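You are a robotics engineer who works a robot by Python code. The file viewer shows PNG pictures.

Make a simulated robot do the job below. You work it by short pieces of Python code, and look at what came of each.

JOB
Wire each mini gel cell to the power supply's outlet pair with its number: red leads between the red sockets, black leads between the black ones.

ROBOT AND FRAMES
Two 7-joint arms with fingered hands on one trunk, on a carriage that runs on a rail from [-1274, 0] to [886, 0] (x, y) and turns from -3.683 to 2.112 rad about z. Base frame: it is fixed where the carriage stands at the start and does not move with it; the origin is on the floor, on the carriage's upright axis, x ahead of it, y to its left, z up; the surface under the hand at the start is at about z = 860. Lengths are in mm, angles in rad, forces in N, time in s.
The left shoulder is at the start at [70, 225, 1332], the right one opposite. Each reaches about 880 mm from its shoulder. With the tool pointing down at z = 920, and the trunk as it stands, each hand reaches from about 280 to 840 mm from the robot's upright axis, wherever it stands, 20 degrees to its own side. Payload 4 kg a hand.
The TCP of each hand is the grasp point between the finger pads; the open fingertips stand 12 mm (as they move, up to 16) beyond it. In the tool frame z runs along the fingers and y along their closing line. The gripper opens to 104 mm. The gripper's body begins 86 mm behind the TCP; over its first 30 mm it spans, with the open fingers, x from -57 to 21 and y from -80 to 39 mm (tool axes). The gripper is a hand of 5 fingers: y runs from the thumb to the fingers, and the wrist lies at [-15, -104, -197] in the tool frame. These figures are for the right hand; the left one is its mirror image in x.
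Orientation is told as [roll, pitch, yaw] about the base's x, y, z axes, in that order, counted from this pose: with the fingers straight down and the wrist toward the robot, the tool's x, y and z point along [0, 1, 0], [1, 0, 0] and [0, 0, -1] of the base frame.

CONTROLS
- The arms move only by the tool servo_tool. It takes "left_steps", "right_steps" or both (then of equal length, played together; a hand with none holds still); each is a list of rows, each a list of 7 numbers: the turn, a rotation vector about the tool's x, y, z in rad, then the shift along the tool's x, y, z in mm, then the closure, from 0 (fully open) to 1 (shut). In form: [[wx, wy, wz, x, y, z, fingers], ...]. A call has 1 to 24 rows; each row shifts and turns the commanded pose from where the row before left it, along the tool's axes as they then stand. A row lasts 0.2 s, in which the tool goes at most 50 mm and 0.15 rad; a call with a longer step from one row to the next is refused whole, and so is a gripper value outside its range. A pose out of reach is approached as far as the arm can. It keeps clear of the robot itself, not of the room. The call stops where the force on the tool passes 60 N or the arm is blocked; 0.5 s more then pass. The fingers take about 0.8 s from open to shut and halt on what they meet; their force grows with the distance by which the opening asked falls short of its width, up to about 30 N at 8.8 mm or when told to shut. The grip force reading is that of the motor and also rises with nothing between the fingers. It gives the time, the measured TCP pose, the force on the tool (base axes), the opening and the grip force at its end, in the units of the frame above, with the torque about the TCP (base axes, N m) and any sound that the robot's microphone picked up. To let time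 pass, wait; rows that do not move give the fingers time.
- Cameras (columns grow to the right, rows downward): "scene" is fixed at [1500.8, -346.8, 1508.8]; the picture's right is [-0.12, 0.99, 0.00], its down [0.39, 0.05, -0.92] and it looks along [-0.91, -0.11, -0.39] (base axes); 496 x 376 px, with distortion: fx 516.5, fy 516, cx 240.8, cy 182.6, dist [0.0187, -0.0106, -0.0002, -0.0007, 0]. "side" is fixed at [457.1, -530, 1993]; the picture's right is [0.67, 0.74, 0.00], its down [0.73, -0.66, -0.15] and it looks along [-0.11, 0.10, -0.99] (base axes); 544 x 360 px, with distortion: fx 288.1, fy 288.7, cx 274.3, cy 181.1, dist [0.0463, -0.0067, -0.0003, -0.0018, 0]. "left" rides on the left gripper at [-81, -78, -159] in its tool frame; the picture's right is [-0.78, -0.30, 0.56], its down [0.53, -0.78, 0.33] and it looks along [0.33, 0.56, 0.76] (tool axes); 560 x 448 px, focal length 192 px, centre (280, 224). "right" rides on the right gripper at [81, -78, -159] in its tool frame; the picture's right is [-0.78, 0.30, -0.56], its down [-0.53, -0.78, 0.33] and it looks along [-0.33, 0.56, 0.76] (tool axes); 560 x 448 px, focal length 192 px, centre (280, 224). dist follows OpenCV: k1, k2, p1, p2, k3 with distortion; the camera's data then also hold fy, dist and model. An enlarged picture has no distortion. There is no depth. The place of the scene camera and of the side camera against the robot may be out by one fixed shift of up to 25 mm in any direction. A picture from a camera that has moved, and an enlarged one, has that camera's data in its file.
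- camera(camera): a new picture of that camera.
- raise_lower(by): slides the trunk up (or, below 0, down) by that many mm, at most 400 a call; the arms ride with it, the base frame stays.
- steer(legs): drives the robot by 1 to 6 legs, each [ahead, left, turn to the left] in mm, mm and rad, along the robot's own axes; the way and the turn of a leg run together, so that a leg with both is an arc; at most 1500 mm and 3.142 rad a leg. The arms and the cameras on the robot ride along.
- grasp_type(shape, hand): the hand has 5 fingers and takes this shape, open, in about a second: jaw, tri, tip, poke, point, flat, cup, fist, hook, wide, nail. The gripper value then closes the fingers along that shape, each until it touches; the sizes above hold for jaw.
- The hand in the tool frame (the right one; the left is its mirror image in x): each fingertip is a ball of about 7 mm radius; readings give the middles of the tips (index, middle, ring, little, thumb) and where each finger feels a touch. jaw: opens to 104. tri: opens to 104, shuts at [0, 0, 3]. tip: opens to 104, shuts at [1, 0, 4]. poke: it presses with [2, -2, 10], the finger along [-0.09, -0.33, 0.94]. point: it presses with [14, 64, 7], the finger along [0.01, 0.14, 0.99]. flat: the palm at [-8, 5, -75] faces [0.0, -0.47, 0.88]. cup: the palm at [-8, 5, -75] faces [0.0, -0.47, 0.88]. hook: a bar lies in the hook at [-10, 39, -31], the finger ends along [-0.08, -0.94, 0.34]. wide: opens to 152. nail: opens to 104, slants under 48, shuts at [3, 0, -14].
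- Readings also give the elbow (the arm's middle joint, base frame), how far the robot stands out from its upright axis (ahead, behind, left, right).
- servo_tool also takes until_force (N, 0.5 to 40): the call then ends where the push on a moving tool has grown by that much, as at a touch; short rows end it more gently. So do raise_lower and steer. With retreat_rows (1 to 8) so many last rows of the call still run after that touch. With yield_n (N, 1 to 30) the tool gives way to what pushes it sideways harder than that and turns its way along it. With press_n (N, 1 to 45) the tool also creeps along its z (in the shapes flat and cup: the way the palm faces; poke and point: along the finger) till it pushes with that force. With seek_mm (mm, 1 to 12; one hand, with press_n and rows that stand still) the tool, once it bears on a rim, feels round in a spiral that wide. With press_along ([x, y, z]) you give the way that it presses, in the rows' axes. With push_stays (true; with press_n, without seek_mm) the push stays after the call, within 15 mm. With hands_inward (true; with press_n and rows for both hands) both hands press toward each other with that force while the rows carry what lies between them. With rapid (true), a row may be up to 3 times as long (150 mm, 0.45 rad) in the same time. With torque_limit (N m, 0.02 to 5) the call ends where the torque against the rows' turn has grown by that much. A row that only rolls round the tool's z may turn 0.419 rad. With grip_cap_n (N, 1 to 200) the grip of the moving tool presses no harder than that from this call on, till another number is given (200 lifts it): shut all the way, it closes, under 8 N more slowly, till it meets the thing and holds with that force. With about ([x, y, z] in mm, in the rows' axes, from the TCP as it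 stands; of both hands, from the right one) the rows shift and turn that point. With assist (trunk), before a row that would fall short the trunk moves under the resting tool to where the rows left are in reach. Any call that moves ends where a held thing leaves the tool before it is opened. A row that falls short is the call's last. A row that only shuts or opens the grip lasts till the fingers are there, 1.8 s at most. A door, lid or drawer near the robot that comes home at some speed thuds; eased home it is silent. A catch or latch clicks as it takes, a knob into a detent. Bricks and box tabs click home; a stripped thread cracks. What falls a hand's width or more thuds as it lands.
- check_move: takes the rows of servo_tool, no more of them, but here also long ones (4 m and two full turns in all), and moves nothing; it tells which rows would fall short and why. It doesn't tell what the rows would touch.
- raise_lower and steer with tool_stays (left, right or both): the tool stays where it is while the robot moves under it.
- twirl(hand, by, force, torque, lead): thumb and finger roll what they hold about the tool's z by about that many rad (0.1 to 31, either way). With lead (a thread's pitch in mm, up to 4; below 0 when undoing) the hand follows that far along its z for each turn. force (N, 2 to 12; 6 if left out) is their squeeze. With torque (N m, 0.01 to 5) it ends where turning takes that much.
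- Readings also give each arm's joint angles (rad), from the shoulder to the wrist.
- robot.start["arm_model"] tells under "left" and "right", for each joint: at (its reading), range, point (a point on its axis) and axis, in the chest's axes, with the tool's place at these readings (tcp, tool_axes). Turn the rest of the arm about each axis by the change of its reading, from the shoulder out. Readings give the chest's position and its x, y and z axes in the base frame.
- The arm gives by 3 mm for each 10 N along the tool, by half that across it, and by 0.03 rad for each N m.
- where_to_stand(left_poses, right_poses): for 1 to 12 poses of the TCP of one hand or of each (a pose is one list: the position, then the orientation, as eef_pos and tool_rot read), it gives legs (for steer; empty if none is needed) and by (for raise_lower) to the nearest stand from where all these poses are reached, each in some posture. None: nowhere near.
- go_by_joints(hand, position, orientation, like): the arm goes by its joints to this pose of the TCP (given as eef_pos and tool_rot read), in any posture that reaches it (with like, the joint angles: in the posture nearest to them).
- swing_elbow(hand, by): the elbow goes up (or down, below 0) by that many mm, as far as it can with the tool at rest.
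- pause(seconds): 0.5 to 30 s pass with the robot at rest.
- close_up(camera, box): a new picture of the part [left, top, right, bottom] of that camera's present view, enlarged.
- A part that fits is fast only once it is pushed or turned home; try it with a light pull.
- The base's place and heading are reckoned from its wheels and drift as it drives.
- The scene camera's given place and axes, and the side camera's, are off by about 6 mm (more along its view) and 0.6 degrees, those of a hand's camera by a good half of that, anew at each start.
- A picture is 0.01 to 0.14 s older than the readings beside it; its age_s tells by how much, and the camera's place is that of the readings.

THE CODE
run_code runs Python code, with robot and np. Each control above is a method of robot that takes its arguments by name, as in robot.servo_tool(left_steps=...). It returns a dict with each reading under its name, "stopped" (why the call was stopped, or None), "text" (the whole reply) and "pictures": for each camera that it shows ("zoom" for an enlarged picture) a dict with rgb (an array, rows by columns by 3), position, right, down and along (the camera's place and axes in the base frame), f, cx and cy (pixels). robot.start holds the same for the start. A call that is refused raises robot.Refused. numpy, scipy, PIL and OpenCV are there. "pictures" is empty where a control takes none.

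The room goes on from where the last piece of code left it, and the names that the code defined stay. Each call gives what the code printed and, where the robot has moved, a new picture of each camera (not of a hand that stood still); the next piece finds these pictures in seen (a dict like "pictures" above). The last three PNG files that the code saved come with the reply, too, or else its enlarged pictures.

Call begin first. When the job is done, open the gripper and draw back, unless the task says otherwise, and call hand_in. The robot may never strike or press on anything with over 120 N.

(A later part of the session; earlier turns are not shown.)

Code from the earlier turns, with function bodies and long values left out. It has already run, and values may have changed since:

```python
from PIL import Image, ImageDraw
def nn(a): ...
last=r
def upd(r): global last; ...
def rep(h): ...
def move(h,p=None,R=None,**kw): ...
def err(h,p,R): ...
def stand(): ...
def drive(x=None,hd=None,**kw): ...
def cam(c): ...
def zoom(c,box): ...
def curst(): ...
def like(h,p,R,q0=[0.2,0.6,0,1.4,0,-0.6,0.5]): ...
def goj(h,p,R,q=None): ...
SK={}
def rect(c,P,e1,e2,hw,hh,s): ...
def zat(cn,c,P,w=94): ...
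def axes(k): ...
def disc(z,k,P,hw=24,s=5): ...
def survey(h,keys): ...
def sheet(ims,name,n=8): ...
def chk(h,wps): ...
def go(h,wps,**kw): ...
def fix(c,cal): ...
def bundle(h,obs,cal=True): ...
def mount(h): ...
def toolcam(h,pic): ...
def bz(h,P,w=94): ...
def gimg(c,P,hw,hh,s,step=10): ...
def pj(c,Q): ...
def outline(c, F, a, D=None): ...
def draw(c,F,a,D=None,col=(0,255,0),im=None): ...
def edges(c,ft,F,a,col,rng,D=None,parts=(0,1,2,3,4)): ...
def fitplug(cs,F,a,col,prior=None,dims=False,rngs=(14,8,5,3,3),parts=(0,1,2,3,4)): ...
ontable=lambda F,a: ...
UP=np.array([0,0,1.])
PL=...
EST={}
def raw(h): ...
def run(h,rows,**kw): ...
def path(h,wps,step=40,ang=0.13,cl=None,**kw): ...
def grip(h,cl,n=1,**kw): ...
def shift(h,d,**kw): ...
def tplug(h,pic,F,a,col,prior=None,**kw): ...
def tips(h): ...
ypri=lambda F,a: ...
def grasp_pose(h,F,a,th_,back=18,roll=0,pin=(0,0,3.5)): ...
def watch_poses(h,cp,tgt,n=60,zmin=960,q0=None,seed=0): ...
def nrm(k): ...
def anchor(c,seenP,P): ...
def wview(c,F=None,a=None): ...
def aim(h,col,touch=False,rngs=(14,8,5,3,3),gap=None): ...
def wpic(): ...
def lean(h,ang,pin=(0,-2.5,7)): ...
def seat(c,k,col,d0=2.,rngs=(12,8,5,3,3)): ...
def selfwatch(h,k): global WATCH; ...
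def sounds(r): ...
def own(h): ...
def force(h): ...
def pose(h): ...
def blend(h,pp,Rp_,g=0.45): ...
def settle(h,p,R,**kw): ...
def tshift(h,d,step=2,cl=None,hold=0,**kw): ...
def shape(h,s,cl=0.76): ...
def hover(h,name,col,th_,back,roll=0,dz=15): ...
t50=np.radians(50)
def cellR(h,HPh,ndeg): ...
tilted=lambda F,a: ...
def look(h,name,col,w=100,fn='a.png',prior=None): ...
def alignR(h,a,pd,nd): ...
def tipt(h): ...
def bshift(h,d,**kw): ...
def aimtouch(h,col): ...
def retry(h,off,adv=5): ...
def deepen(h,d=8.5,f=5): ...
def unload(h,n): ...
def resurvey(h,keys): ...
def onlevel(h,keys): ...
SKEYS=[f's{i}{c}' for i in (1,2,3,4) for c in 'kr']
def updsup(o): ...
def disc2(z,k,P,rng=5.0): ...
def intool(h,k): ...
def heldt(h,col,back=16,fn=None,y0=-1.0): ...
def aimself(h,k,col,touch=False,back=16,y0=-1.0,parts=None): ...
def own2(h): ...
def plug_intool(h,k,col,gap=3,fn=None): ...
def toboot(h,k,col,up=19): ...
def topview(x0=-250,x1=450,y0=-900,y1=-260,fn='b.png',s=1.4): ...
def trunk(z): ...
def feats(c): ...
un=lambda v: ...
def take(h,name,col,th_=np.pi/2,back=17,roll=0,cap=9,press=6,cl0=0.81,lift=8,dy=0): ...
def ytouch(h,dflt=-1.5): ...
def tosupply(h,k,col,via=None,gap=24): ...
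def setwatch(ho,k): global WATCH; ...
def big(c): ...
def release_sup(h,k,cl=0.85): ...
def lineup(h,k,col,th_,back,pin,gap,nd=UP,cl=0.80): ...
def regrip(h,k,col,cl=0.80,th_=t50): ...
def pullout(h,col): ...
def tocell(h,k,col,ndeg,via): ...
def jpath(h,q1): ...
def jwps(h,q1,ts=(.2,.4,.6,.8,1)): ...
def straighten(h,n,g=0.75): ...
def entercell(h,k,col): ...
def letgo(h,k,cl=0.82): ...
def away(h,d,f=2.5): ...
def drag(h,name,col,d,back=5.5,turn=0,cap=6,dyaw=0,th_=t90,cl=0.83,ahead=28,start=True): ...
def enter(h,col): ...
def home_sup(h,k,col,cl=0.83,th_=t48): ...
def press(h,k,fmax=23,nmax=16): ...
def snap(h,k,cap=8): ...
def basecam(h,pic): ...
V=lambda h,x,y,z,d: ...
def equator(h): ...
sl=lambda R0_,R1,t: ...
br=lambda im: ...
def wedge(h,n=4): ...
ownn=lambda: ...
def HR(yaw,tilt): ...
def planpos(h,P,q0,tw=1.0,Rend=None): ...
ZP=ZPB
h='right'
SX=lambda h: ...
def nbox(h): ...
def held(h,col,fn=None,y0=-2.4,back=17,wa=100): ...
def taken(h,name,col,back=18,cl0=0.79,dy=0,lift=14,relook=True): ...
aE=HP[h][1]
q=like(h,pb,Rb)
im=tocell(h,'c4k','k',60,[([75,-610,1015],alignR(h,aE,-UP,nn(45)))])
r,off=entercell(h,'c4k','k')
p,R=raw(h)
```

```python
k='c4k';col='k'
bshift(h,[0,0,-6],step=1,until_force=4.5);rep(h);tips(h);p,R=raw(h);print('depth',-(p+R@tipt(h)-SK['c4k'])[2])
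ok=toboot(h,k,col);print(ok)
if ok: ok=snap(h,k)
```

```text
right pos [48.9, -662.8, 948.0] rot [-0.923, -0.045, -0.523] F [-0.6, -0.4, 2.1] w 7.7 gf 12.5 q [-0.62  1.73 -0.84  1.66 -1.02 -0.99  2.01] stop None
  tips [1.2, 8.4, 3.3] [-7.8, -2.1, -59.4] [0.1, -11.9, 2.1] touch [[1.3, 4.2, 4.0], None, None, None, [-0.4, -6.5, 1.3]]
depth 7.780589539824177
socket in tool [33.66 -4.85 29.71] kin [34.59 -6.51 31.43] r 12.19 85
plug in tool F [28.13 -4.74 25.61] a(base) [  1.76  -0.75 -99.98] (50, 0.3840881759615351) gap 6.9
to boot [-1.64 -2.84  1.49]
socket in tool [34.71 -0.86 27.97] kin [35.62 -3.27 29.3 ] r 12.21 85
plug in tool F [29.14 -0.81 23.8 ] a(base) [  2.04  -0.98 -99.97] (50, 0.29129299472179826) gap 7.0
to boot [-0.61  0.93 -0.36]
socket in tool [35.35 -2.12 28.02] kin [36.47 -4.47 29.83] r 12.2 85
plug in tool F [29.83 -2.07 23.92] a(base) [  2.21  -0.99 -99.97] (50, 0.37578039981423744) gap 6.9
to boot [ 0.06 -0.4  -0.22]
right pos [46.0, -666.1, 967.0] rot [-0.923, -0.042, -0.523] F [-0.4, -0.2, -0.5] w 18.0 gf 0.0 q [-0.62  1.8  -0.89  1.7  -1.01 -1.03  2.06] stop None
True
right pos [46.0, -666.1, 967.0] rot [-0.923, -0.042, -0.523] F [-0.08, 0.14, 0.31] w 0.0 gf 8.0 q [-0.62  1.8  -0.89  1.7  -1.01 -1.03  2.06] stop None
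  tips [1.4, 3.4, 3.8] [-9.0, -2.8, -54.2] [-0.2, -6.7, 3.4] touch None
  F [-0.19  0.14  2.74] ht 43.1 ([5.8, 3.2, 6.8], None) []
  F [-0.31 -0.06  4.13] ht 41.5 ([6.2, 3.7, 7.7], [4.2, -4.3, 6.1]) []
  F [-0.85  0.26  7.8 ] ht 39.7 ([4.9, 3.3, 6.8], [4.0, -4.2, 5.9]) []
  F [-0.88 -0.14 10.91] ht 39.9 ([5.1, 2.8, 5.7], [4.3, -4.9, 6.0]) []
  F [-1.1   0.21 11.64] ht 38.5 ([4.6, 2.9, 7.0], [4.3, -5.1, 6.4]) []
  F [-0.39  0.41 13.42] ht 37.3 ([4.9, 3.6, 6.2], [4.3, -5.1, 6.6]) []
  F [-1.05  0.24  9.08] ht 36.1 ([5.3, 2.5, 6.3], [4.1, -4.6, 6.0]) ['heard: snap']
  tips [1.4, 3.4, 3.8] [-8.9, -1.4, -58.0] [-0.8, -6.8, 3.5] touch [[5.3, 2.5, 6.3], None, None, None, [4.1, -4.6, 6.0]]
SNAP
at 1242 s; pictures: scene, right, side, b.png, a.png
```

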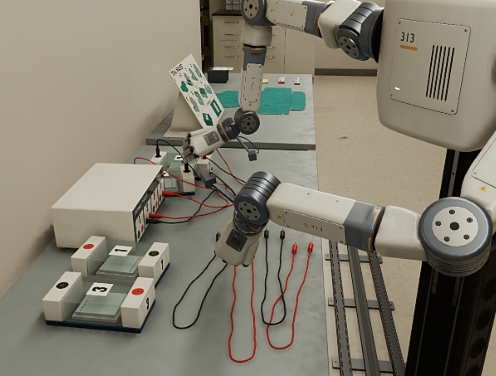

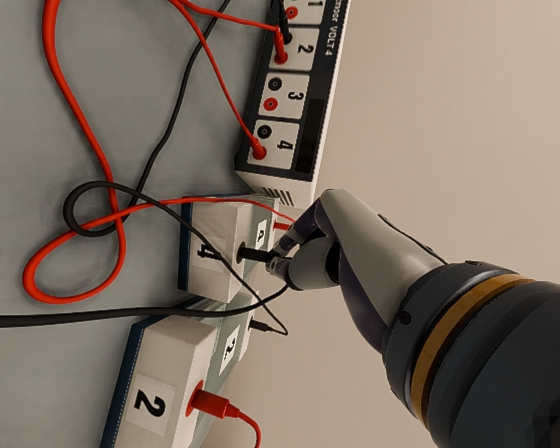

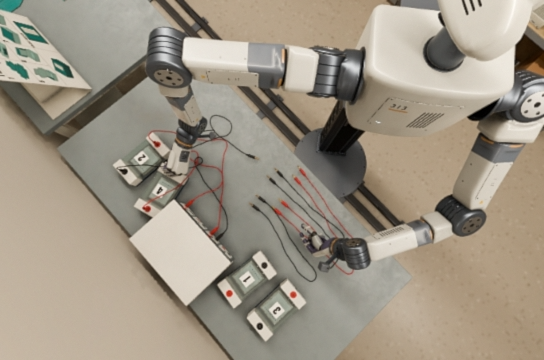

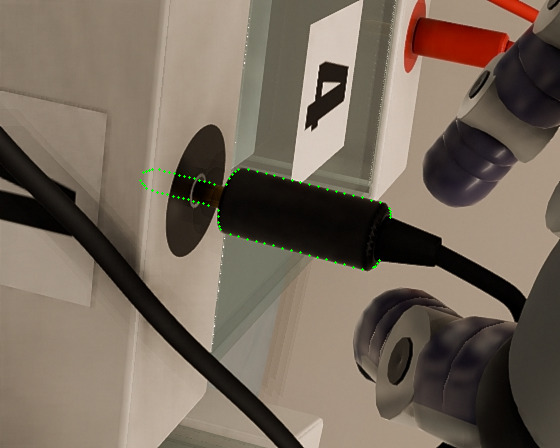

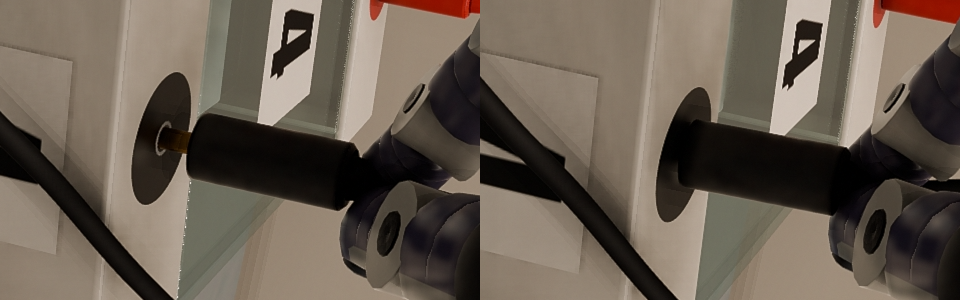

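```python
letgo(h,k);nd=np.array(nn(50))
away(h,nd*20+[0,0,8]);away(h,nd*30+[0,0,25]);rep(h)
Image.fromarray(own2(h)).save('a.png')
away(h,[30,20,40]);trunk(1412)
pb,Rb=V(h,175,-440,960,20)
q=like(h,pb,Rb);jpath(h,q)
print(chk(h,jwps(h,q))['text'][:300])
```

```text
right pos [45.3, -667.5, 957.0] rot [-0.929, -0.047, -0.524] F [0.14, -0.34, 0.22] w 18.8 gf 0.1 q [-0.61  1.77 -0.87  1.68 -1.02 -1.01  2.04] stop None
  tips [0.2, 15.8, 4.3] [-8.9, -3.7, -45.9] [0.4, -17.5, 2.8] touch None
right pos [76.3, -627.6, 987.7] rot [-0.923, -0.039, -0.526] F [0.5, -0.5, 0.4] w 18.7 gf 0.1 q [-0.59  1.89 -0.96  1.92 -0.93 -1.14  1.96] stop None
trunk [401.1, 0.7, 1410.8] None
ik [-0.75 -0.03  0.84  2.22  0.74 -1.03 -0.38] 0.0 0.29 elbow [ 127.  -26. 1152.]
  tcp [ 110. -607. 1028.] cam [ 129. -416. 1055.] pin [-0.02  0.02 -1.  ] elb [  49. -447. 1471.]
  tcp [ 172. -574.  964.] cam [ 235. -396. 1011.] pin [ 0.06  0.1  -0.99] elb [   1. -400. 1368.]
  tcp [ 219. -540.  937.] cam [ 308. -391. 1025.] pin [ 0.2   0.27 -0.94] elb [ -15. -322. 1275.]
  tcp [ 241. -513.  935.] cam [ 326. -396. 1065.] pin [ 0.4   0.41 -0.82] elb [   2. -226. 1204.]
  tcp [ 226. -487.  946.] cam [ 289. -387. 1101.] pin [ 0.59  0.43 -0.68] elb [  51. -122. 1161.]
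  tcp [ 175. -440.  960.] cam [ 225. -339. 1119.] pin [ 0.73  0.34 -0.6 ] elb [ 127.  -26. 1152.]
every row is in reach
right fingertips at the last pose, as now bent (base frame): [[181.0, -456.0, 957.0], [165.0, -440.0, 1008.0], [149.0, -443.0, 1017.0], [138.0, -446.0, 1023.0], [169.0, -425.0, 958.0]]
at 1254 s; pictures: scene, right, side, a.png
```

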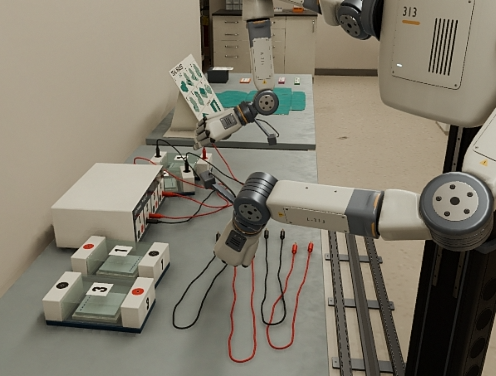

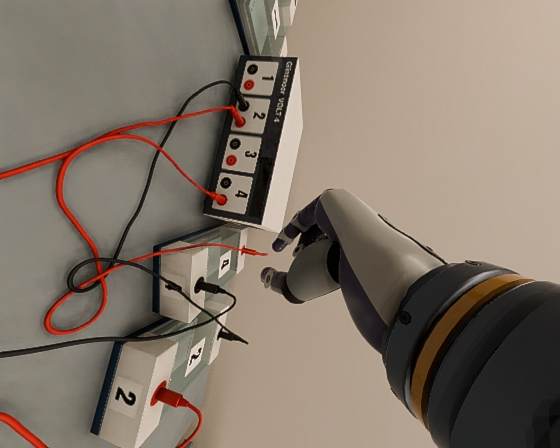

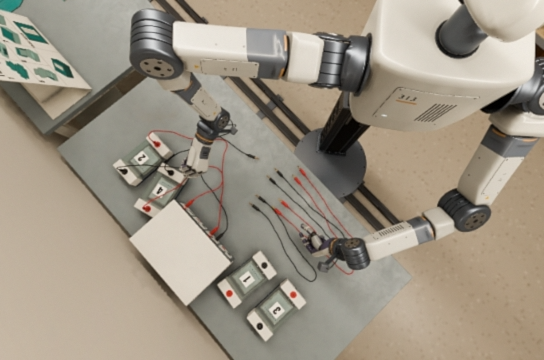

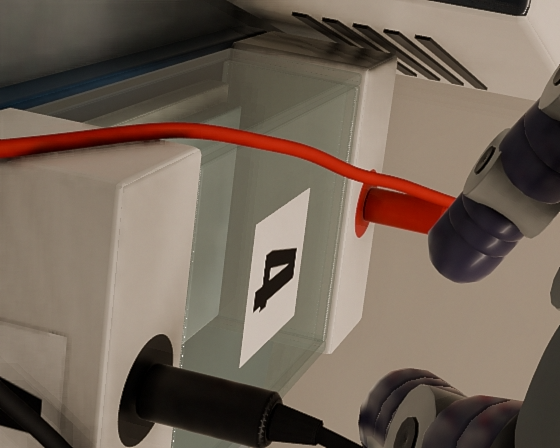

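```python
go(h,[(p_+[0,0,25*(0<i<4)+15*(i==0)],R_) for i,(p_,R_) in enumerate(jwps(h,q))],step=22,ang=0.1);rep(h)
shape(h,'nail',0.79)
c=bz(h,np.array([195,-390,865.5]),130);gimg(c,np.array([195,-390,865.5]),60,50,6).save('b.png')
PL['H2']=(np.array([203,-386,ZP]),un([.9,.42,0]))
try: look(h,'H2','k')
except RuntimeError as e: print(e)
```

```text
right pos [174.7, -439.5, 962.0] rot [0.009, -0.008, -1.223] F [0.3, -0.5, 0.5] w 18.6 gf 0.0 q [-0.41  1.77 -1.12  2.23 -0.74 -0.92  2.58] stop None
H2 [ 201.47 -387.71  865.5 ] [89.21 45.18  0.03] (82, 0.5944597236125151)
at 1261 s; pictures: scene, right, side, b.png, a.png
```

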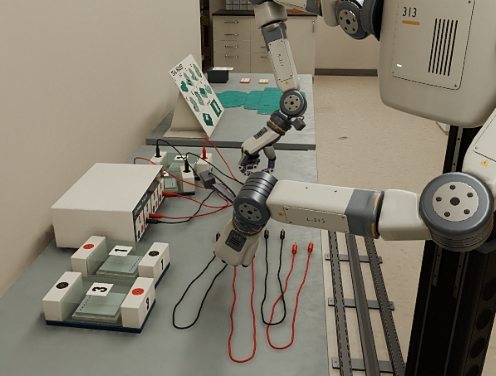

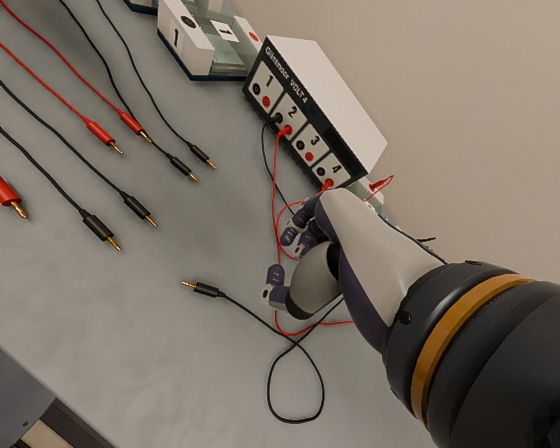

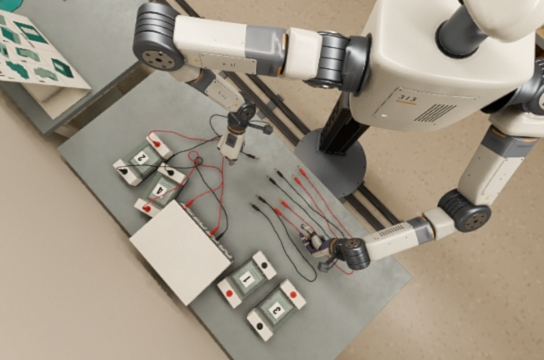

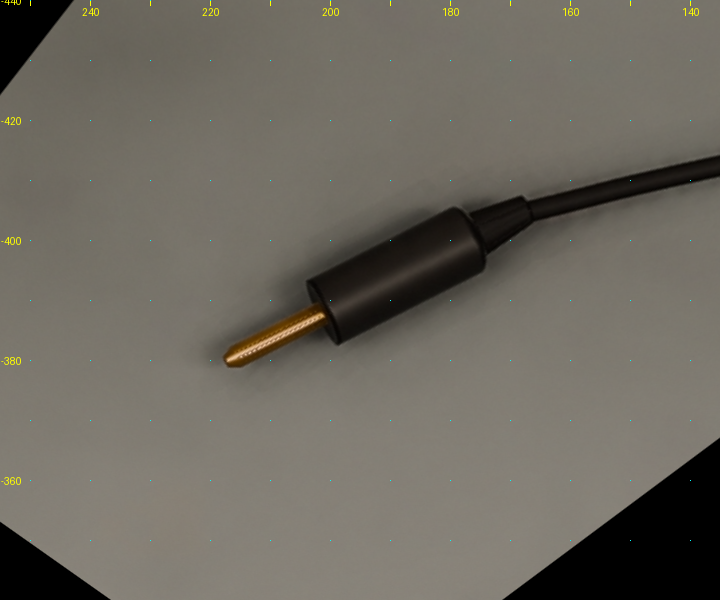

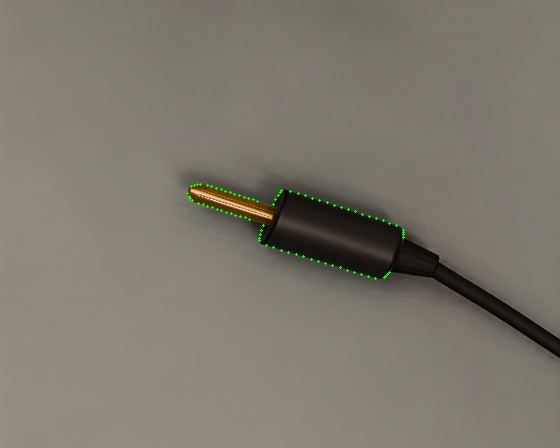

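```python
print(last['right_elbow']);upd(robot.swing_elbow(hand=h,by=-280));EST.clear();rep(h);print(last['right_elbow'])
taken(h,'H2','k')
SK['s3r']=SK['s3r']+[0,1.0,0]
setwatch('left','s3r')
im=tosupply(h,'s3r','k',via=[V(h,255,-400,905,0),V(h,310,-490,905,-30),V(h,295,-560,905,-55),V(h,255,-595,903,-82)],gap=26)
sheet([im[:448,56:504],wview(wpic())],'a.png',2)
```

```text
[25.5, -429.2, 1451.7]
right pos [173.7, -440.9, 961.6] rot [0.006, -0.005, -1.221] F [-0.9, 0.4, 0.2] w 22.9 gf 0.1 q [ 1.28  1.94 -2.53  2.23 -0.56 -0.63  2.06] stop None
[-48.9, -316.1, 1428.4]
H2 [ 201.48 -389.46  865.5 ] [89.28 45.04  0.02] (76, 0.8090693652117404)
Traceback (most recent call last):
  File "code174", line 2, in <module>
    taken(h,'H2','k')
    ~~~~~^^^^^^^^^^^^
  File "code163", line 16, in taken
    look(h,name,col);pg,Rg=grasp_pose(h,*PL[name],t90,back=back,pin=(3,dy,-14))
    ~~~~^^^^^^^^^^^^
  File "code55", line 8, in look
    if q[0]<45 or q[1]>0.8: Image.fromarray(im).save('bad.png');raise RuntimeError('poor fit')
                                                                ^^^^^^^^^^^^^^^^^^^^^^^^^^^^^^
RuntimeError: poor fit
at 1268 s; pictures: scene, right, side, a.png, bad.png
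```

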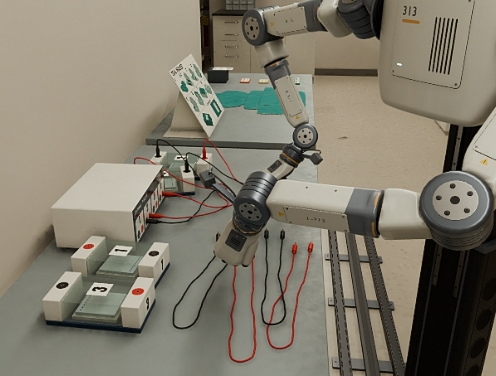

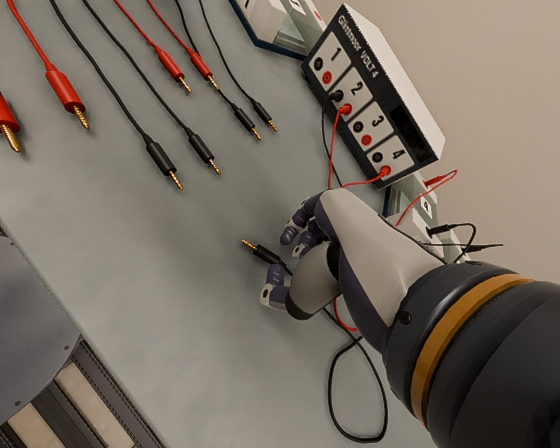

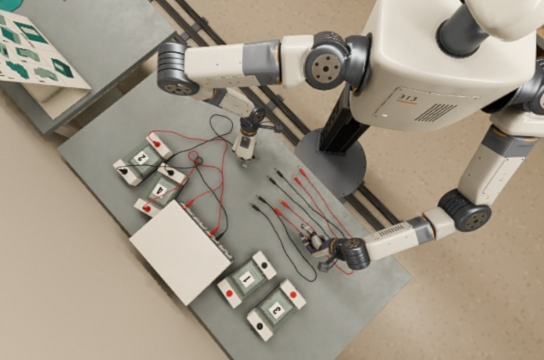

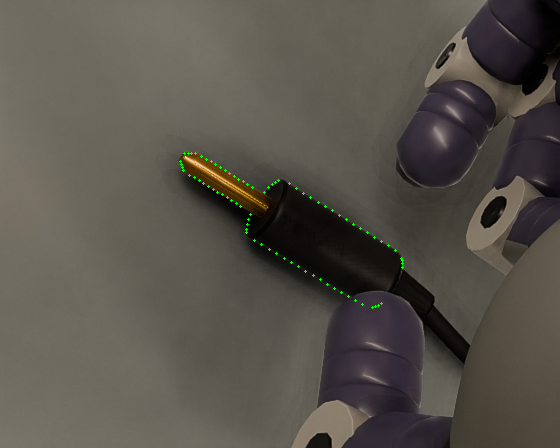

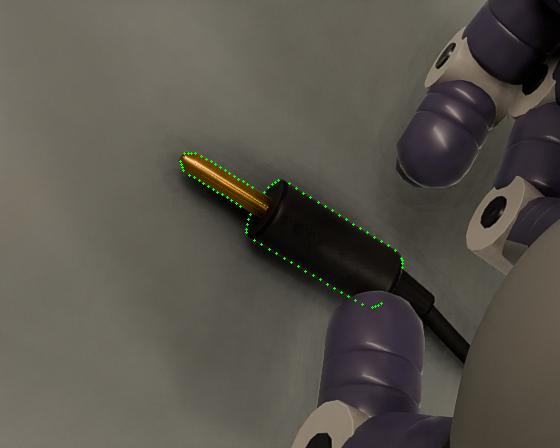

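```python
def look(h,name,col,w=100,fn='a.png',prior=None):
    F,a=PL[name];c=bz(h,F-5*a,w)
    F,a,D,q=fitplug([c],F,a,col,prior=prior or ontable,rngs=(25,16,10,5,3,3));print(name,F,a*100,q)
    im=draw(c,F,a)
    if fn: Image.fromarray(im).save(fn)
    if q[0]<45 or q[1]>(1.1 if col=='k' else 0.8): Image.fromarray(im).save('bad.png');raise RuntimeError('poor fit')
    if prior is None: a[2]=0
    PL[name]=(F,a/np.linalg.norm(a));return im
pb,Rb=V(h,200,-460,990,10)
go(h,[(pose(h)[0]+[0,0,60],pose(h)[1]),(pb,Rb)],step=20)
q=like(h,pb,Rb,[-0.6,0.3,0.3,2.1,0.2,-1.1,0.5]);jpath(h,q)
```

```text
ik [-0.72  0.03  0.74  2.33  0.48 -1.1   0.01] 0.0 0.18 elbow [ 118.  -45. 1149.]
  tcp [ 200. -460.  989.] cam [ 267. -369. 1147.] pin [ 0.77  0.21 -0.6 ] elb [ -15. -379. 1449.]
  tcp [ 376. -457.  986.] cam [ 388. -344. 1144.] pin [ 0.68  0.48 -0.55] elb [  29. -429. 1352.]
  tcp [ 504. -439. 1024.] cam [ 474. -322. 1177.] pin [ 0.68  0.57 -0.46] elb [  63. -406. 1242.]
  tcp [ 527. -468. 1061.] cam [ 490. -349. 1210.] pin [ 0.76  0.52 -0.39] elb [  83. -317. 1156.]
  tcp [ 419. -510. 1040.] cam [ 417. -392. 1195.] pin [ 0.83  0.36 -0.42] elb [  95. -187. 1121.]
  tcp [ 200. -460.  990.] cam [ 266. -369. 1149.] pin [ 0.78  0.21 -0.6 ] elb [ 118.  -45. 1149.]
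at 1270 s; pictures: scene, right, side
```

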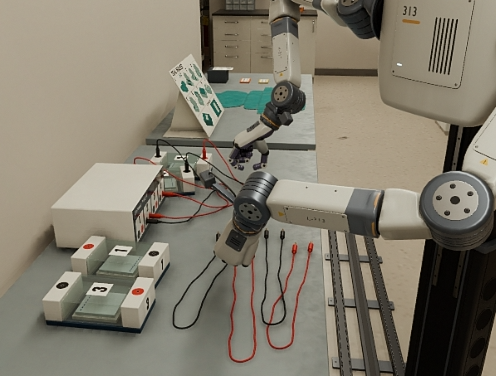

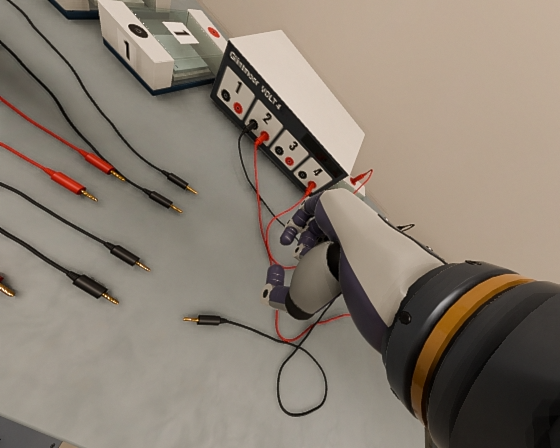

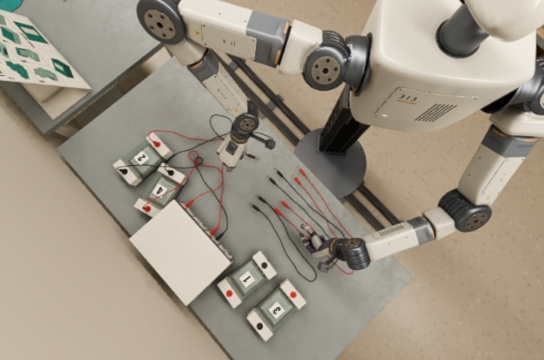

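```python
go(h,[V(h,290,-600,1000,-20)],step=20);rep(h);print(last['right_elbow'])
upd(robot.swing_elbow(hand=h,by=-280));EST.clear();rep(h);print(last['right_elbow'])
```

```text
right pos [290.1, -601.0, 1000.1] rot [0.003, 0.002, -1.921] F [0.2, 0.4, 0.4] w 22.9 gf 0.1 q [ 0.88  1.42 -1.57  2.06  0.46 -1.27  2.07] stop None
[44.5, -449.1, 1370.2]
right pos [290.1, -600.6, 999.9] rot [0.001, 0.004, -1.919] F [0.4, 0.6, 0.1] w 22.9 gf 0.1 q [-0.23  0.48  0.23  2.06 -0.01 -1.54  0.99] stop None
[114.3, -257.4, 1114.7]
at 1275 s; pictures: scene, right, side
```

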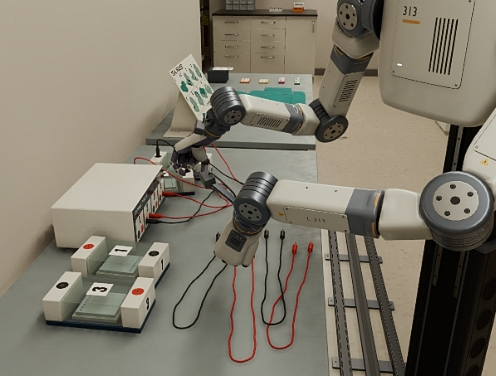

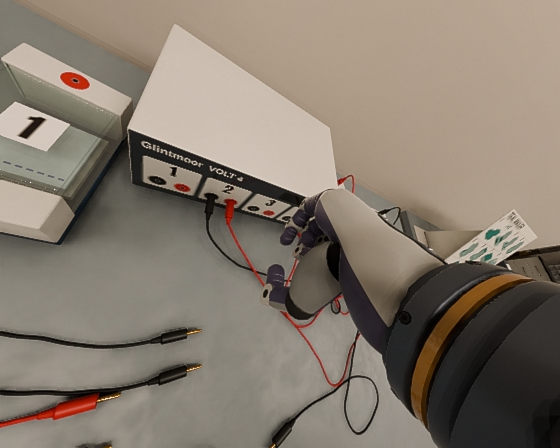

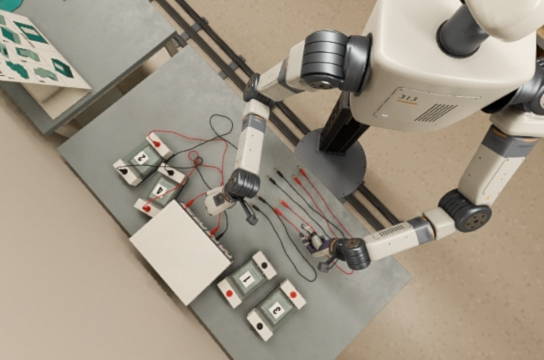

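```python
go(h,[V(h,195,-420,930,25)],step=22)
taken(h,'H2','k')
SK['s3r']=SK['s3r']+[0,1.0,0]
setwatch('left','s3r')
im=tosupply(h,'s3r','k',via=[V(h,255,-400,905,0),V(h,310,-490,905,-30),V(h,295,-560,905,-55),V(h,255,-595,903,-82)],gap=26)
sheet([im[:448,56:504],wview(wpic())],'a.png',2)
```

```text
H2 [ 201.52 -389.67  865.5 ] [89.06 45.48 -0.01] (77, 0.78413553872454)
STOPPED stopped in row 12 (right hand): the force on the tool changed by as much as was asked; the commanded pose now lies on the row's line, as far along as the tool got
right pos [182.8, -401.2, 852.5] rot [-0.001, -0.003, -1.095] F [1.4, -1.3, 1.4] w 21.8 gf 0.0 q [-1.05  0.46  0.28  1.93  0.36 -0.33  0.29] stop stopped in row 12 (right hand): the force on the tool changed by as much as was asked; the commanded pose now lies on the row's line, as far along as the tool got
  tips [2.1, 17.8, -13.4] [-8.4, -4.1, -46.9] [2.2, -19.1, -15.6] touch [[6.0, 13.5, -8.0], None, None, None, None]
right pos [183.9, -400.5, 851.8] rot [-0.001, -0.002, -1.095] F [0.16, -0.53, 2.18] w 9.4 gf 4.9 q [-1.05  0.46  0.28  1.93  0.36 -0.33  0.29] stop None
  tips [4.0, 9.4, -14.9] [-8.4, -3.1, -49.1] [3.1, -13.4, -15.8] touch [[4.1, 8.1, -11.9], None, None, None, [3.6, -6.4, -15.2]]
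right pos [182.8, -400.3, 865.4] rot [-0.003, -0.002, -1.095] F [-0.7, 0.1, 0.6] w 6.1 gf 4.3 q [-1.08  0.46  0.3   1.97  0.37 -0.35  0.3 ] stop None
  tips [3.7, 8.9, -12.8] [-9.7, -3.6, -57.3] [2.2, -13.5, -15.0] touch [[3.3, 4.1, -12.6], None, None, None, [1.8, -6.4, -13.4]]
held F [ 20.93  -1.38 -10.58] a [99.64 -1.78  8.24] tip [38.86 -1.7  -9.1 ] (71, 0.2681296578187132)
disc off [7.17 0.   2.75] 9.71 90
right pos [241.2, -645.1, 888.2] rot [0.041, 0.0, 3.128] F [0.0, -0.9, -0.4] w 6.1 gf 5.0 q [ 0.2   0.24  0.34  1.34 -0.48 -1.75  1.82] stop None
  tips [4.2, 9.7, -14.1] [-7.8, -3.2, -56.7] [2.2, -13.1, -14.3] touch [[2.8, 3.6, -12.8], None, None, None, [1.8, -7.9, -13.0]]
held F [ 21.65  -2.52 -12.1 ] a [99.76 -3.47  5.98] tip [ 39.61  -3.14 -11.02] (69, 0.23568236712167054)
at 1294 s; pictures: scene, right, side, b.png, w.png, a.png
```

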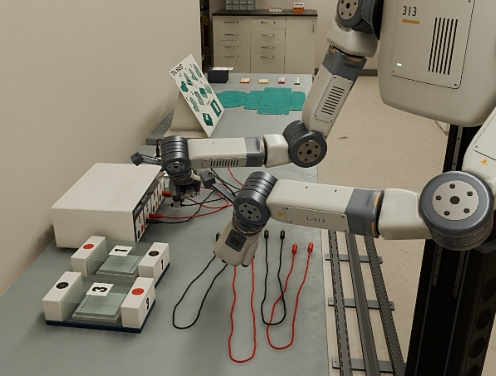

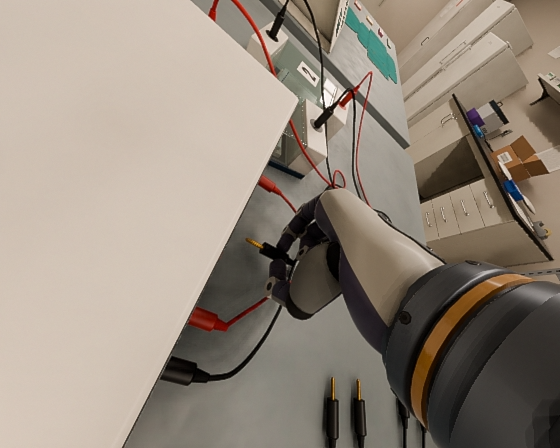

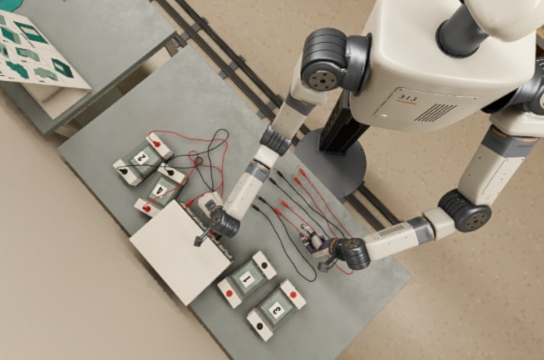

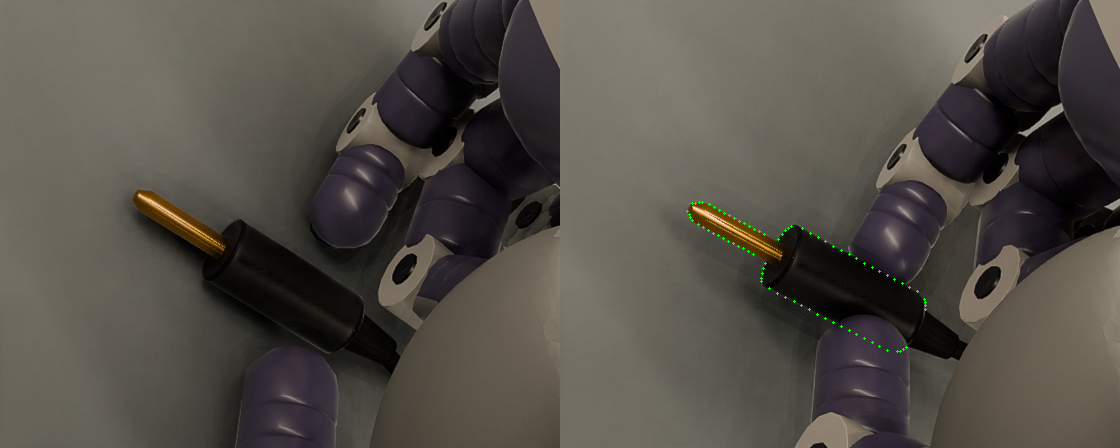

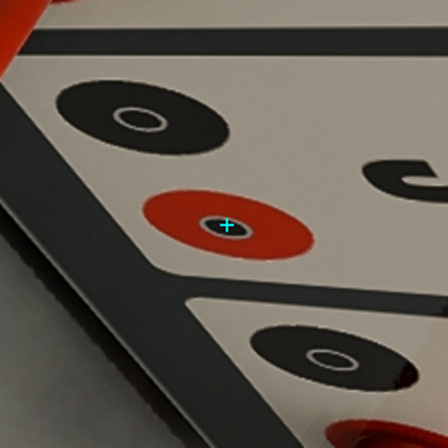

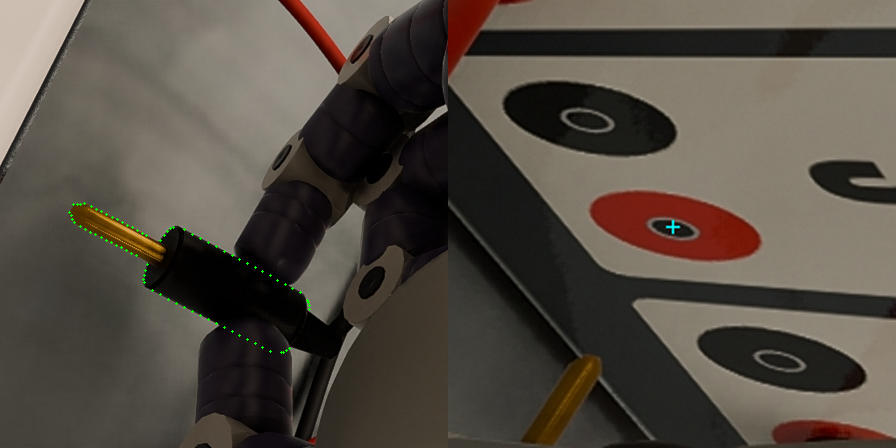

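```python
dep,off=enter(h,'k');tips(h)
if dep>=4:
    deepen(h,5,3.5);release_sup(h,'s3r',cl=0.81)
    def regrip(h,k,col,cl=0.80,th_=t50,back=16):
        shape(h,'tip',cl);lineup(h,k,col,th_,back,(0.6,-1.0,3.3),10,cl=cl)
        grip(h,1.0,6,grip_cap_n=7);rep(h);tips(h);Image.fromarray(own(h)).save('c.png')
    regrip(h,'s3r','k',back=21);equator(h)
```

```text
tip-socket [-0.03 22.6   0.71] kin [ 0.12 24.46  1.76] a [ -7.38 -99.48  -7.07] (34, 0.24611709911968171)
tip-socket [-1.41  6.46 -1.35] kin [-0.36  7.4   1.16] a [-11.66 -98.91  -8.99] (35, 0.2148218031448748)
tip-socket [-0.81  6.9   1.98] kin [0.85 7.47 1.71] a [ -7.62 -99.7   -1.55] (28, 0.23271062998978087)
right pos [242.1, -675.2, 889.8] rot [0.044, 0.002, 3.131] F [-0.1, 1.1, -0.3] w 6.2 gf 4.8 q [ 0.29  0.27  0.34  1.21 -0.48 -1.71  1.82] stop stopped in row 16 (right hand): the force on the tool changed by as much as was asked; the commanded pose now lies on the row's line, as far along as the tool got
tip depth by reading 6.1
  tips [4.2, 9.7, -14.1] [-7.8, -3.2, -56.7] [2.0, -13.0, -15.2] touch [[4.5, 3.7, -12.3], None, None, None, [2.3, -7.1, -14.0]]
right pos [242.5, -679.1, 889.8] rot [0.042, 0.002, 3.131] F [-0.43, 3.39, -0.16] w 6.3 gf 5.1 q [ 0.3   0.28  0.34  1.18 -0.48 -1.7   1.82] stop None
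  tips [4.2, 9.7, -14.1] [-7.8, -3.2, -56.7] [3.4, -13.7, -15.2] touch [[3.2, 3.7, -12.1], None, None, None, [2.5, -7.1, -12.5]]
right pos [242.2, -679.9, 890.7] rot [0.042, 0.002, 3.131] F [-0.27, 0.23, -0.05] w 20.4 gf 0.1 q [ 0.3   0.28  0.34  1.19 -0.48 -1.7   1.82] stop None
socket in tool [14.44 -1.57 35.15] kin [16.03 -0.88 35.55] r 10.14 83
plug in tool F [ 7.35 -1.28 29.19] a(base) [   0.57 -100.     -0.  ] (40, 0.4525713689420455) gap 9.3
socket in tool [25.51 -1.24 23.42] kin [25.13 -0.93 23.66] r 10.09 84
plug in tool F [18.41 -0.98 17.52] a(base) [  1.59 -99.99   0.13] (50, 0.7894673143382469) gap 9.2
rest [1.74 0.43 0.71]
socket in tool [23.85 -1.71 22.88] kin [23.41 -1.23 22.81] r 10.0 84
plug in tool F [16.76 -1.44 16.98] a(base) [  1.62 -99.99   0.15] (50, 0.8331515809438652) gap 9.2
rest [ 0.08 -0.03  0.18]
right pos [243.2, -675.7, 901.3] rot [0.7, 0.002, 3.138] F [0.8, -0.3, 0.3] w 19.3 gf 0.1 q [-0.05  0.24  0.19  1.51 -0.66 -1.36  2.44] stop None
right pos [243.4, -675.8, 901.5] rot [0.7, 0.002, 3.138] F [0.23, -0.16, 0.16] w 6.4 gf 6.9 q [-0.05  0.24  0.19  1.51 -0.66 -1.36  2.44] stop None
  tips [1.3, 9.6, 3.7] [-8.1, -3.2, -59.1] [-0.8, -12.0, 2.9] touch [[1.0, 5.5, 4.1], None, None, None, [0.4, -5.8, 2.8]]
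plug above tips by 0.2
at 1317 s; pictures: scene, right, side, a.png, b.png, c.png
```

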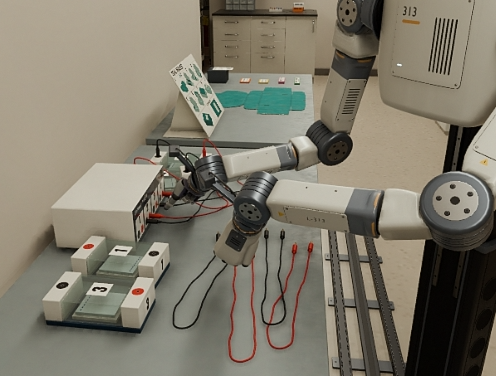

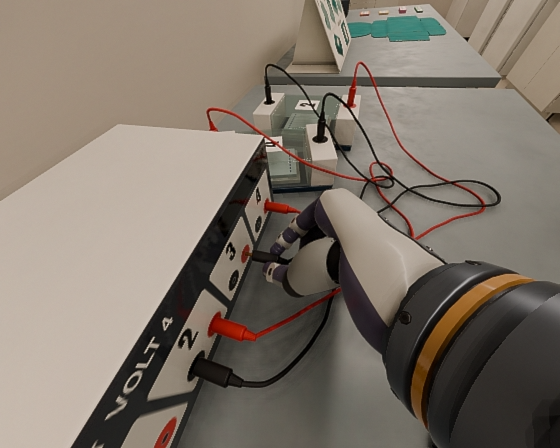

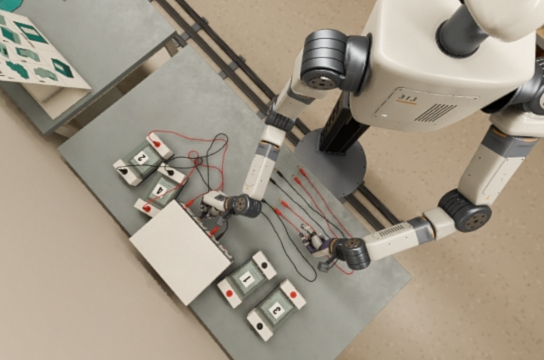

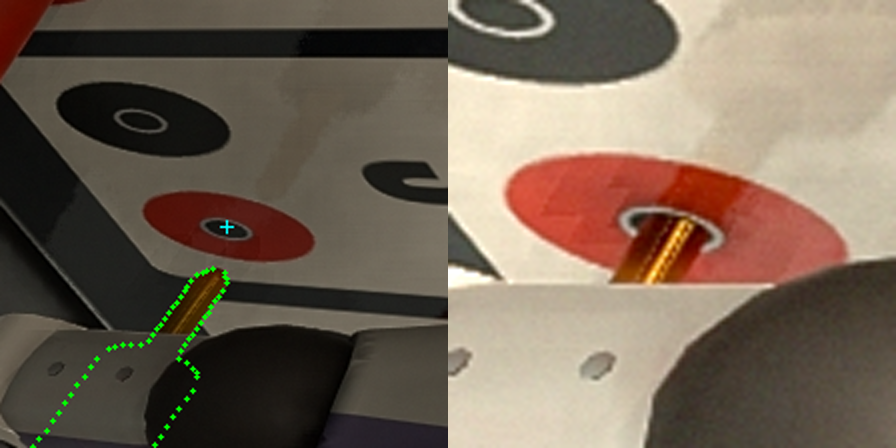

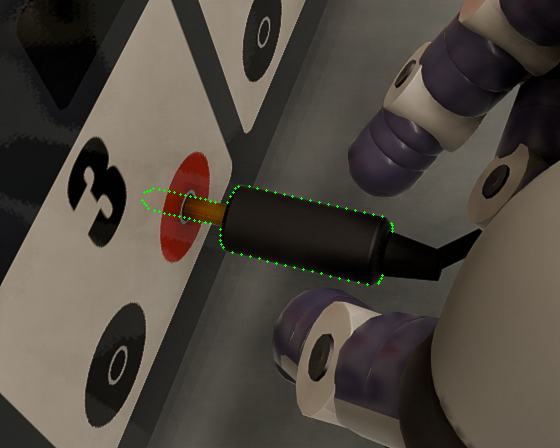

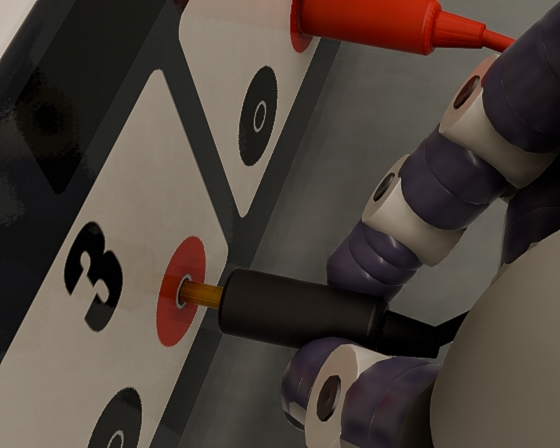

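```python
def crop(h,im): return im[130:400,40:440] if h=='right' else im[130:400,120:520]
def transfer(h,k0,k,col,back=21):
    n=nrm(k);lat=lambda o:o-n*(o@n);grip(h,1.0,3,grip_cap_n=10)
    r=bshift(h,n*10,step=1,until_force=8)
    if r['stopped']: raise RuntimeError('stuck')
    if abs(SK[k][0]-SK[k0][0])>45:
        bshift(h,n*25+[0,0,40],step=5);bshift(h,SK[k]-SK[k0],step=10);bshift(h,-n*14+[0,0,-40],step=4,hold=1)
    else:
        bshift(h,n*11,step=3);r=bshift(h,SK[k]-SK[k0],step=4,hold=1)
    rep(h);tips(h);y0=ytouch(h,-1);ims=[]
    off,im=aimself(h,k,col,y0=y0,back=back);ims.append(im)
    bshift(h,-lat(off)*.9+n*(5-off@n),step=3,hold=1)
    off,im=aimself(h,k,col,y0=y0,back=back)
    for i in range(2):
        if np.linalg.norm(lat(off))>0.8:
            bshift(h,-lat(off)*.9,hold=1);off,im=aimself(h,k,col,y0=y0,back=back)
    ims.append(im)
    r=bshift(h,-n*(off@n+9),step=1,until_force=2.8);rep(h);p,R=raw(h);dep=-(p+R@tipt(h)-SK[k])@n;print('tip depth by reading',round(dep,1))
    ims.append(crop(h,own2(h)));sheet(ims,'a.png',3);tips(h);return dep
SK['s3r']=SK['s3r']-[0,1.0,0]
for kk in SKEYS: SK[kk]=SK[kk]+[0,1.0,0]
dep=transfer(h,'s3r','s4k','k')
```

```text
right pos [202.7, -655.2, 903.9] rot [0.699, 0.001, 3.136] F [-0.5, -0.5, -0.1] w 6.5 gf 9.9 q [-0.17  0.27  0.24  1.59 -0.61 -1.33  2.43] stop None
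  tips [1.3, 9.6, 3.7] [-8.7, -1.4, -58.5] [0.2, -10.6, 3.0] touch [[1.6, 5.7, 3.9], None, None, None, [0.0, -5.3, 3.0]]
tip-socket [ 1.1  12.11  2.37] kin [ 1.59 12.69  2.33] a [  7.16 -99.64   4.49] (72, 0.4010311960912784) disc 10.21 90
tip-socket [0.25 4.83 0.38] kin [0.62 4.95 0.17] a [  7.22 -99.65   4.17] (72, 0.2012292479542605) disc 10.2 88
right pos [202.6, -672.2, 901.4] rot [0.701, 0.002, 3.138] F [0.0, 1.7, -0.2] w 7.2 gf 10.0 q [-0.12  0.28  0.25  1.54 -0.61 -1.31  2.42] stop stopped in row 12 (right hand): the force on the tool changed by as much as was asked; the commanded pose now lies on the row's line, as far along as the tool got
tip depth by reading 4.5
  tips [2.3, 10.1, 4.8] [-8.7, -1.4, -58.5] [0.7, -10.9, 3.6] touch [[2.0, 4.8, 4.4], None, None, None, [1.1, -5.9, 2.9]]
at 1328 s; pictures: scene, right, side, a.png
```

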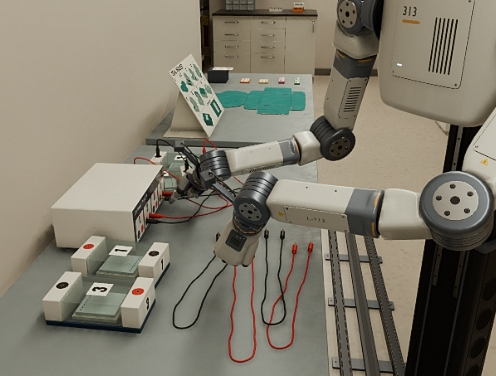

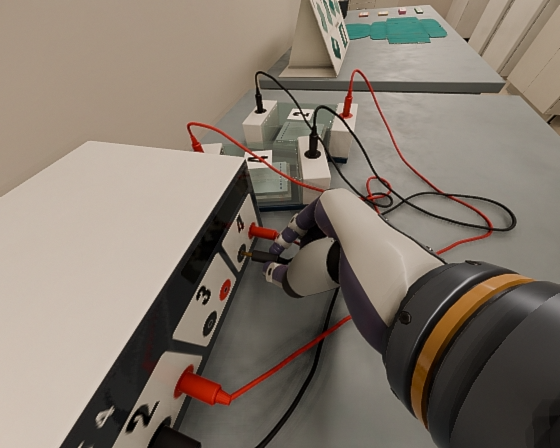

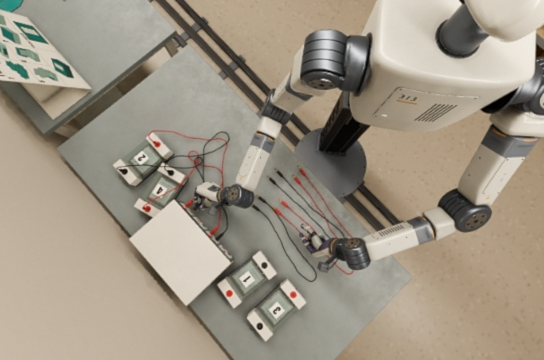

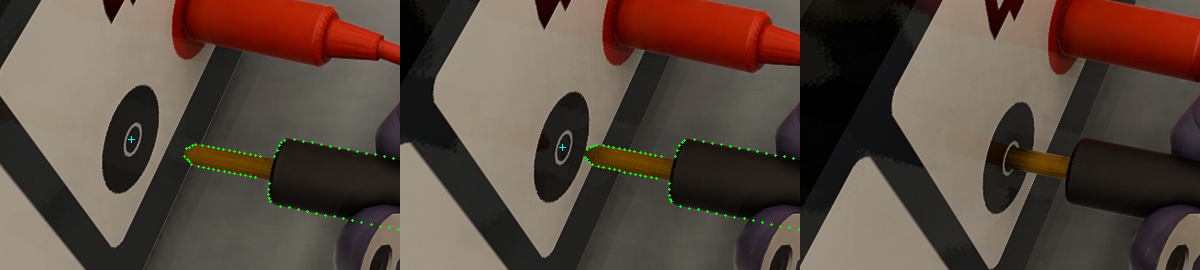

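```python
def toboot(h,k,col,up=19,cl=0.83):
    n=nrm(k);sx=1 if h=='right' else -1
    if up: unload(h,n);grip(h,cl,3);bshift(h,n*up,step=4,hold=1)
    for i in range(3):
        F,a=plug_intool(h,k,col,0,'b.png');d=F-36*a-np.array([1.0*sx,-1,2.6]);print('to boot',d)
        if np.linalg.norm(d)<0.9:break
        tshift(h,d,step=2,hold=1)
    rep(h);return np.linalg.norm(d)<2
k='s4k'
bshift(h,[0,-6,0],step=1,until_force=4.5);rep(h);tips(h)
ok=toboot(h,k,'k',up=15,cl=0.85);print(ok)
if ok: ok=snap(h,k)
```

```text
right pos [202.7, -672.4, 902.2] rot [0.701, 0.001, 3.136] F [0.8, 2.2, -0.6] w 7.4 gf 10.5 q [-0.12  0.28  0.25  1.53 -0.61 -1.3   2.42] stop stopped in row 7 (right hand): the force on the tool changed by as much as was asked; the commanded pose now lies on the row's line, as far along as the tool got
  tips [2.3, 10.1, 4.8] [-8.7, -1.4, -58.5] [0.7, -10.9, 3.6] touch [[1.2, 4.6, 3.4], None, None, None, [1.3, -5.5, 2.8]]
socket in tool [37.08 -1.56 35.16] kin [38.2  -1.31 35.69] r 10.31 84
plug in tool F [27.87 -1.   27.4 ] a(base) [  3.33 -99.94  -0.01] (50, 0.6113398764336496) gap 12.0
to boot [-0.6   1.39  1.57]
socket in tool [37.11 -2.84 32.07] kin [38.52 -3.53 33.1 ] r 10.3 84
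plug in tool F [27.94 -2.28 24.38] a(base) [  3.35 -99.94   0.04] (50, 0.7571072824480614) gap 12.0
to boot [-0.55  0.09 -1.42]
socket in tool [37.55 -3.03 33.49] kin [38.61 -3.14 34.86] r 10.33 84
plug in tool F [28.36 -2.47 25.77] a(base) [  3.42 -99.94   0.02] (50, 0.6961936805623997) gap 12.0
to boot [-0.12 -0.09 -0.03]
right pos [201.5, -657.0, 901.6] rot [0.701, 0.001, 3.138] F [0.6, -0.7, 0.0] w 13.3 gf 0.1 q [-0.16  0.26  0.25  1.58 -0.62 -1.31  2.42] stop None
True
right pos [201.6, -657.1, 901.7] rot [0.701, 0.001, 3.138] F [0.0, 0.28, 0.08] w 0.0 gf 3.2 q [-0.16  0.26  0.25  1.58 -0.62 -1.31  2.42] stop None
  tips [2.1, 2.6, 4.0] [-7.6, -2.7, -56.1] [-2.4, -4.9, 4.4] touch None
  F [-0.16  3.3   0.23] ht 47.2 ([10.1, -0.7, 6.3], None) []
  F [1.49 2.68 2.55] ht 44.7 ([3.6, -2.5, 6.1], None) []
  F [1.52 6.45 2.41] ht 44.4 ([3.9, -2.2, 6.1], None) []
  F [ 0.64 10.2   1.63] ht 44.4 ([4.2, -1.0, 7.5], None) []
  F [-0.09 11.46  0.39] ht 44.1 ([3.5, -1.0, 7.4], None) []
  F [-0.25 13.17  0.36] ht 44.7 ([3.5, -0.7, 7.6], None) []
  F [-0.18 15.71  2.06] ht 44.5 ([4.3, -0.9, 7.4], None) []
  F [-0.38 15.94  1.96] ht 43.0 ([3.8, -0.6, 7.2], None) []
  F [ 0.69 18.97  1.33] ht 42.5 ([5.3, -1.5, 7.1], None) []
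  F [ 0.81 19.03  1.49] ht 41.8 ([4.0, -0.3, 7.5], None) []
  F [-0.01 13.88  1.14] ht 36.6 ([4.5, -0.6, 6.5], None) ['heard: snap']
  tips [3.9, -4.1, 1.5] [-8.0, -1.2, -59.7] [-4.1, -6.0, 3.2] touch [[4.5, -0.6, 6.5], None, None, None, None]
SNAP
at 1348 s; pictures: scene, right, side, b.png, a.png
```

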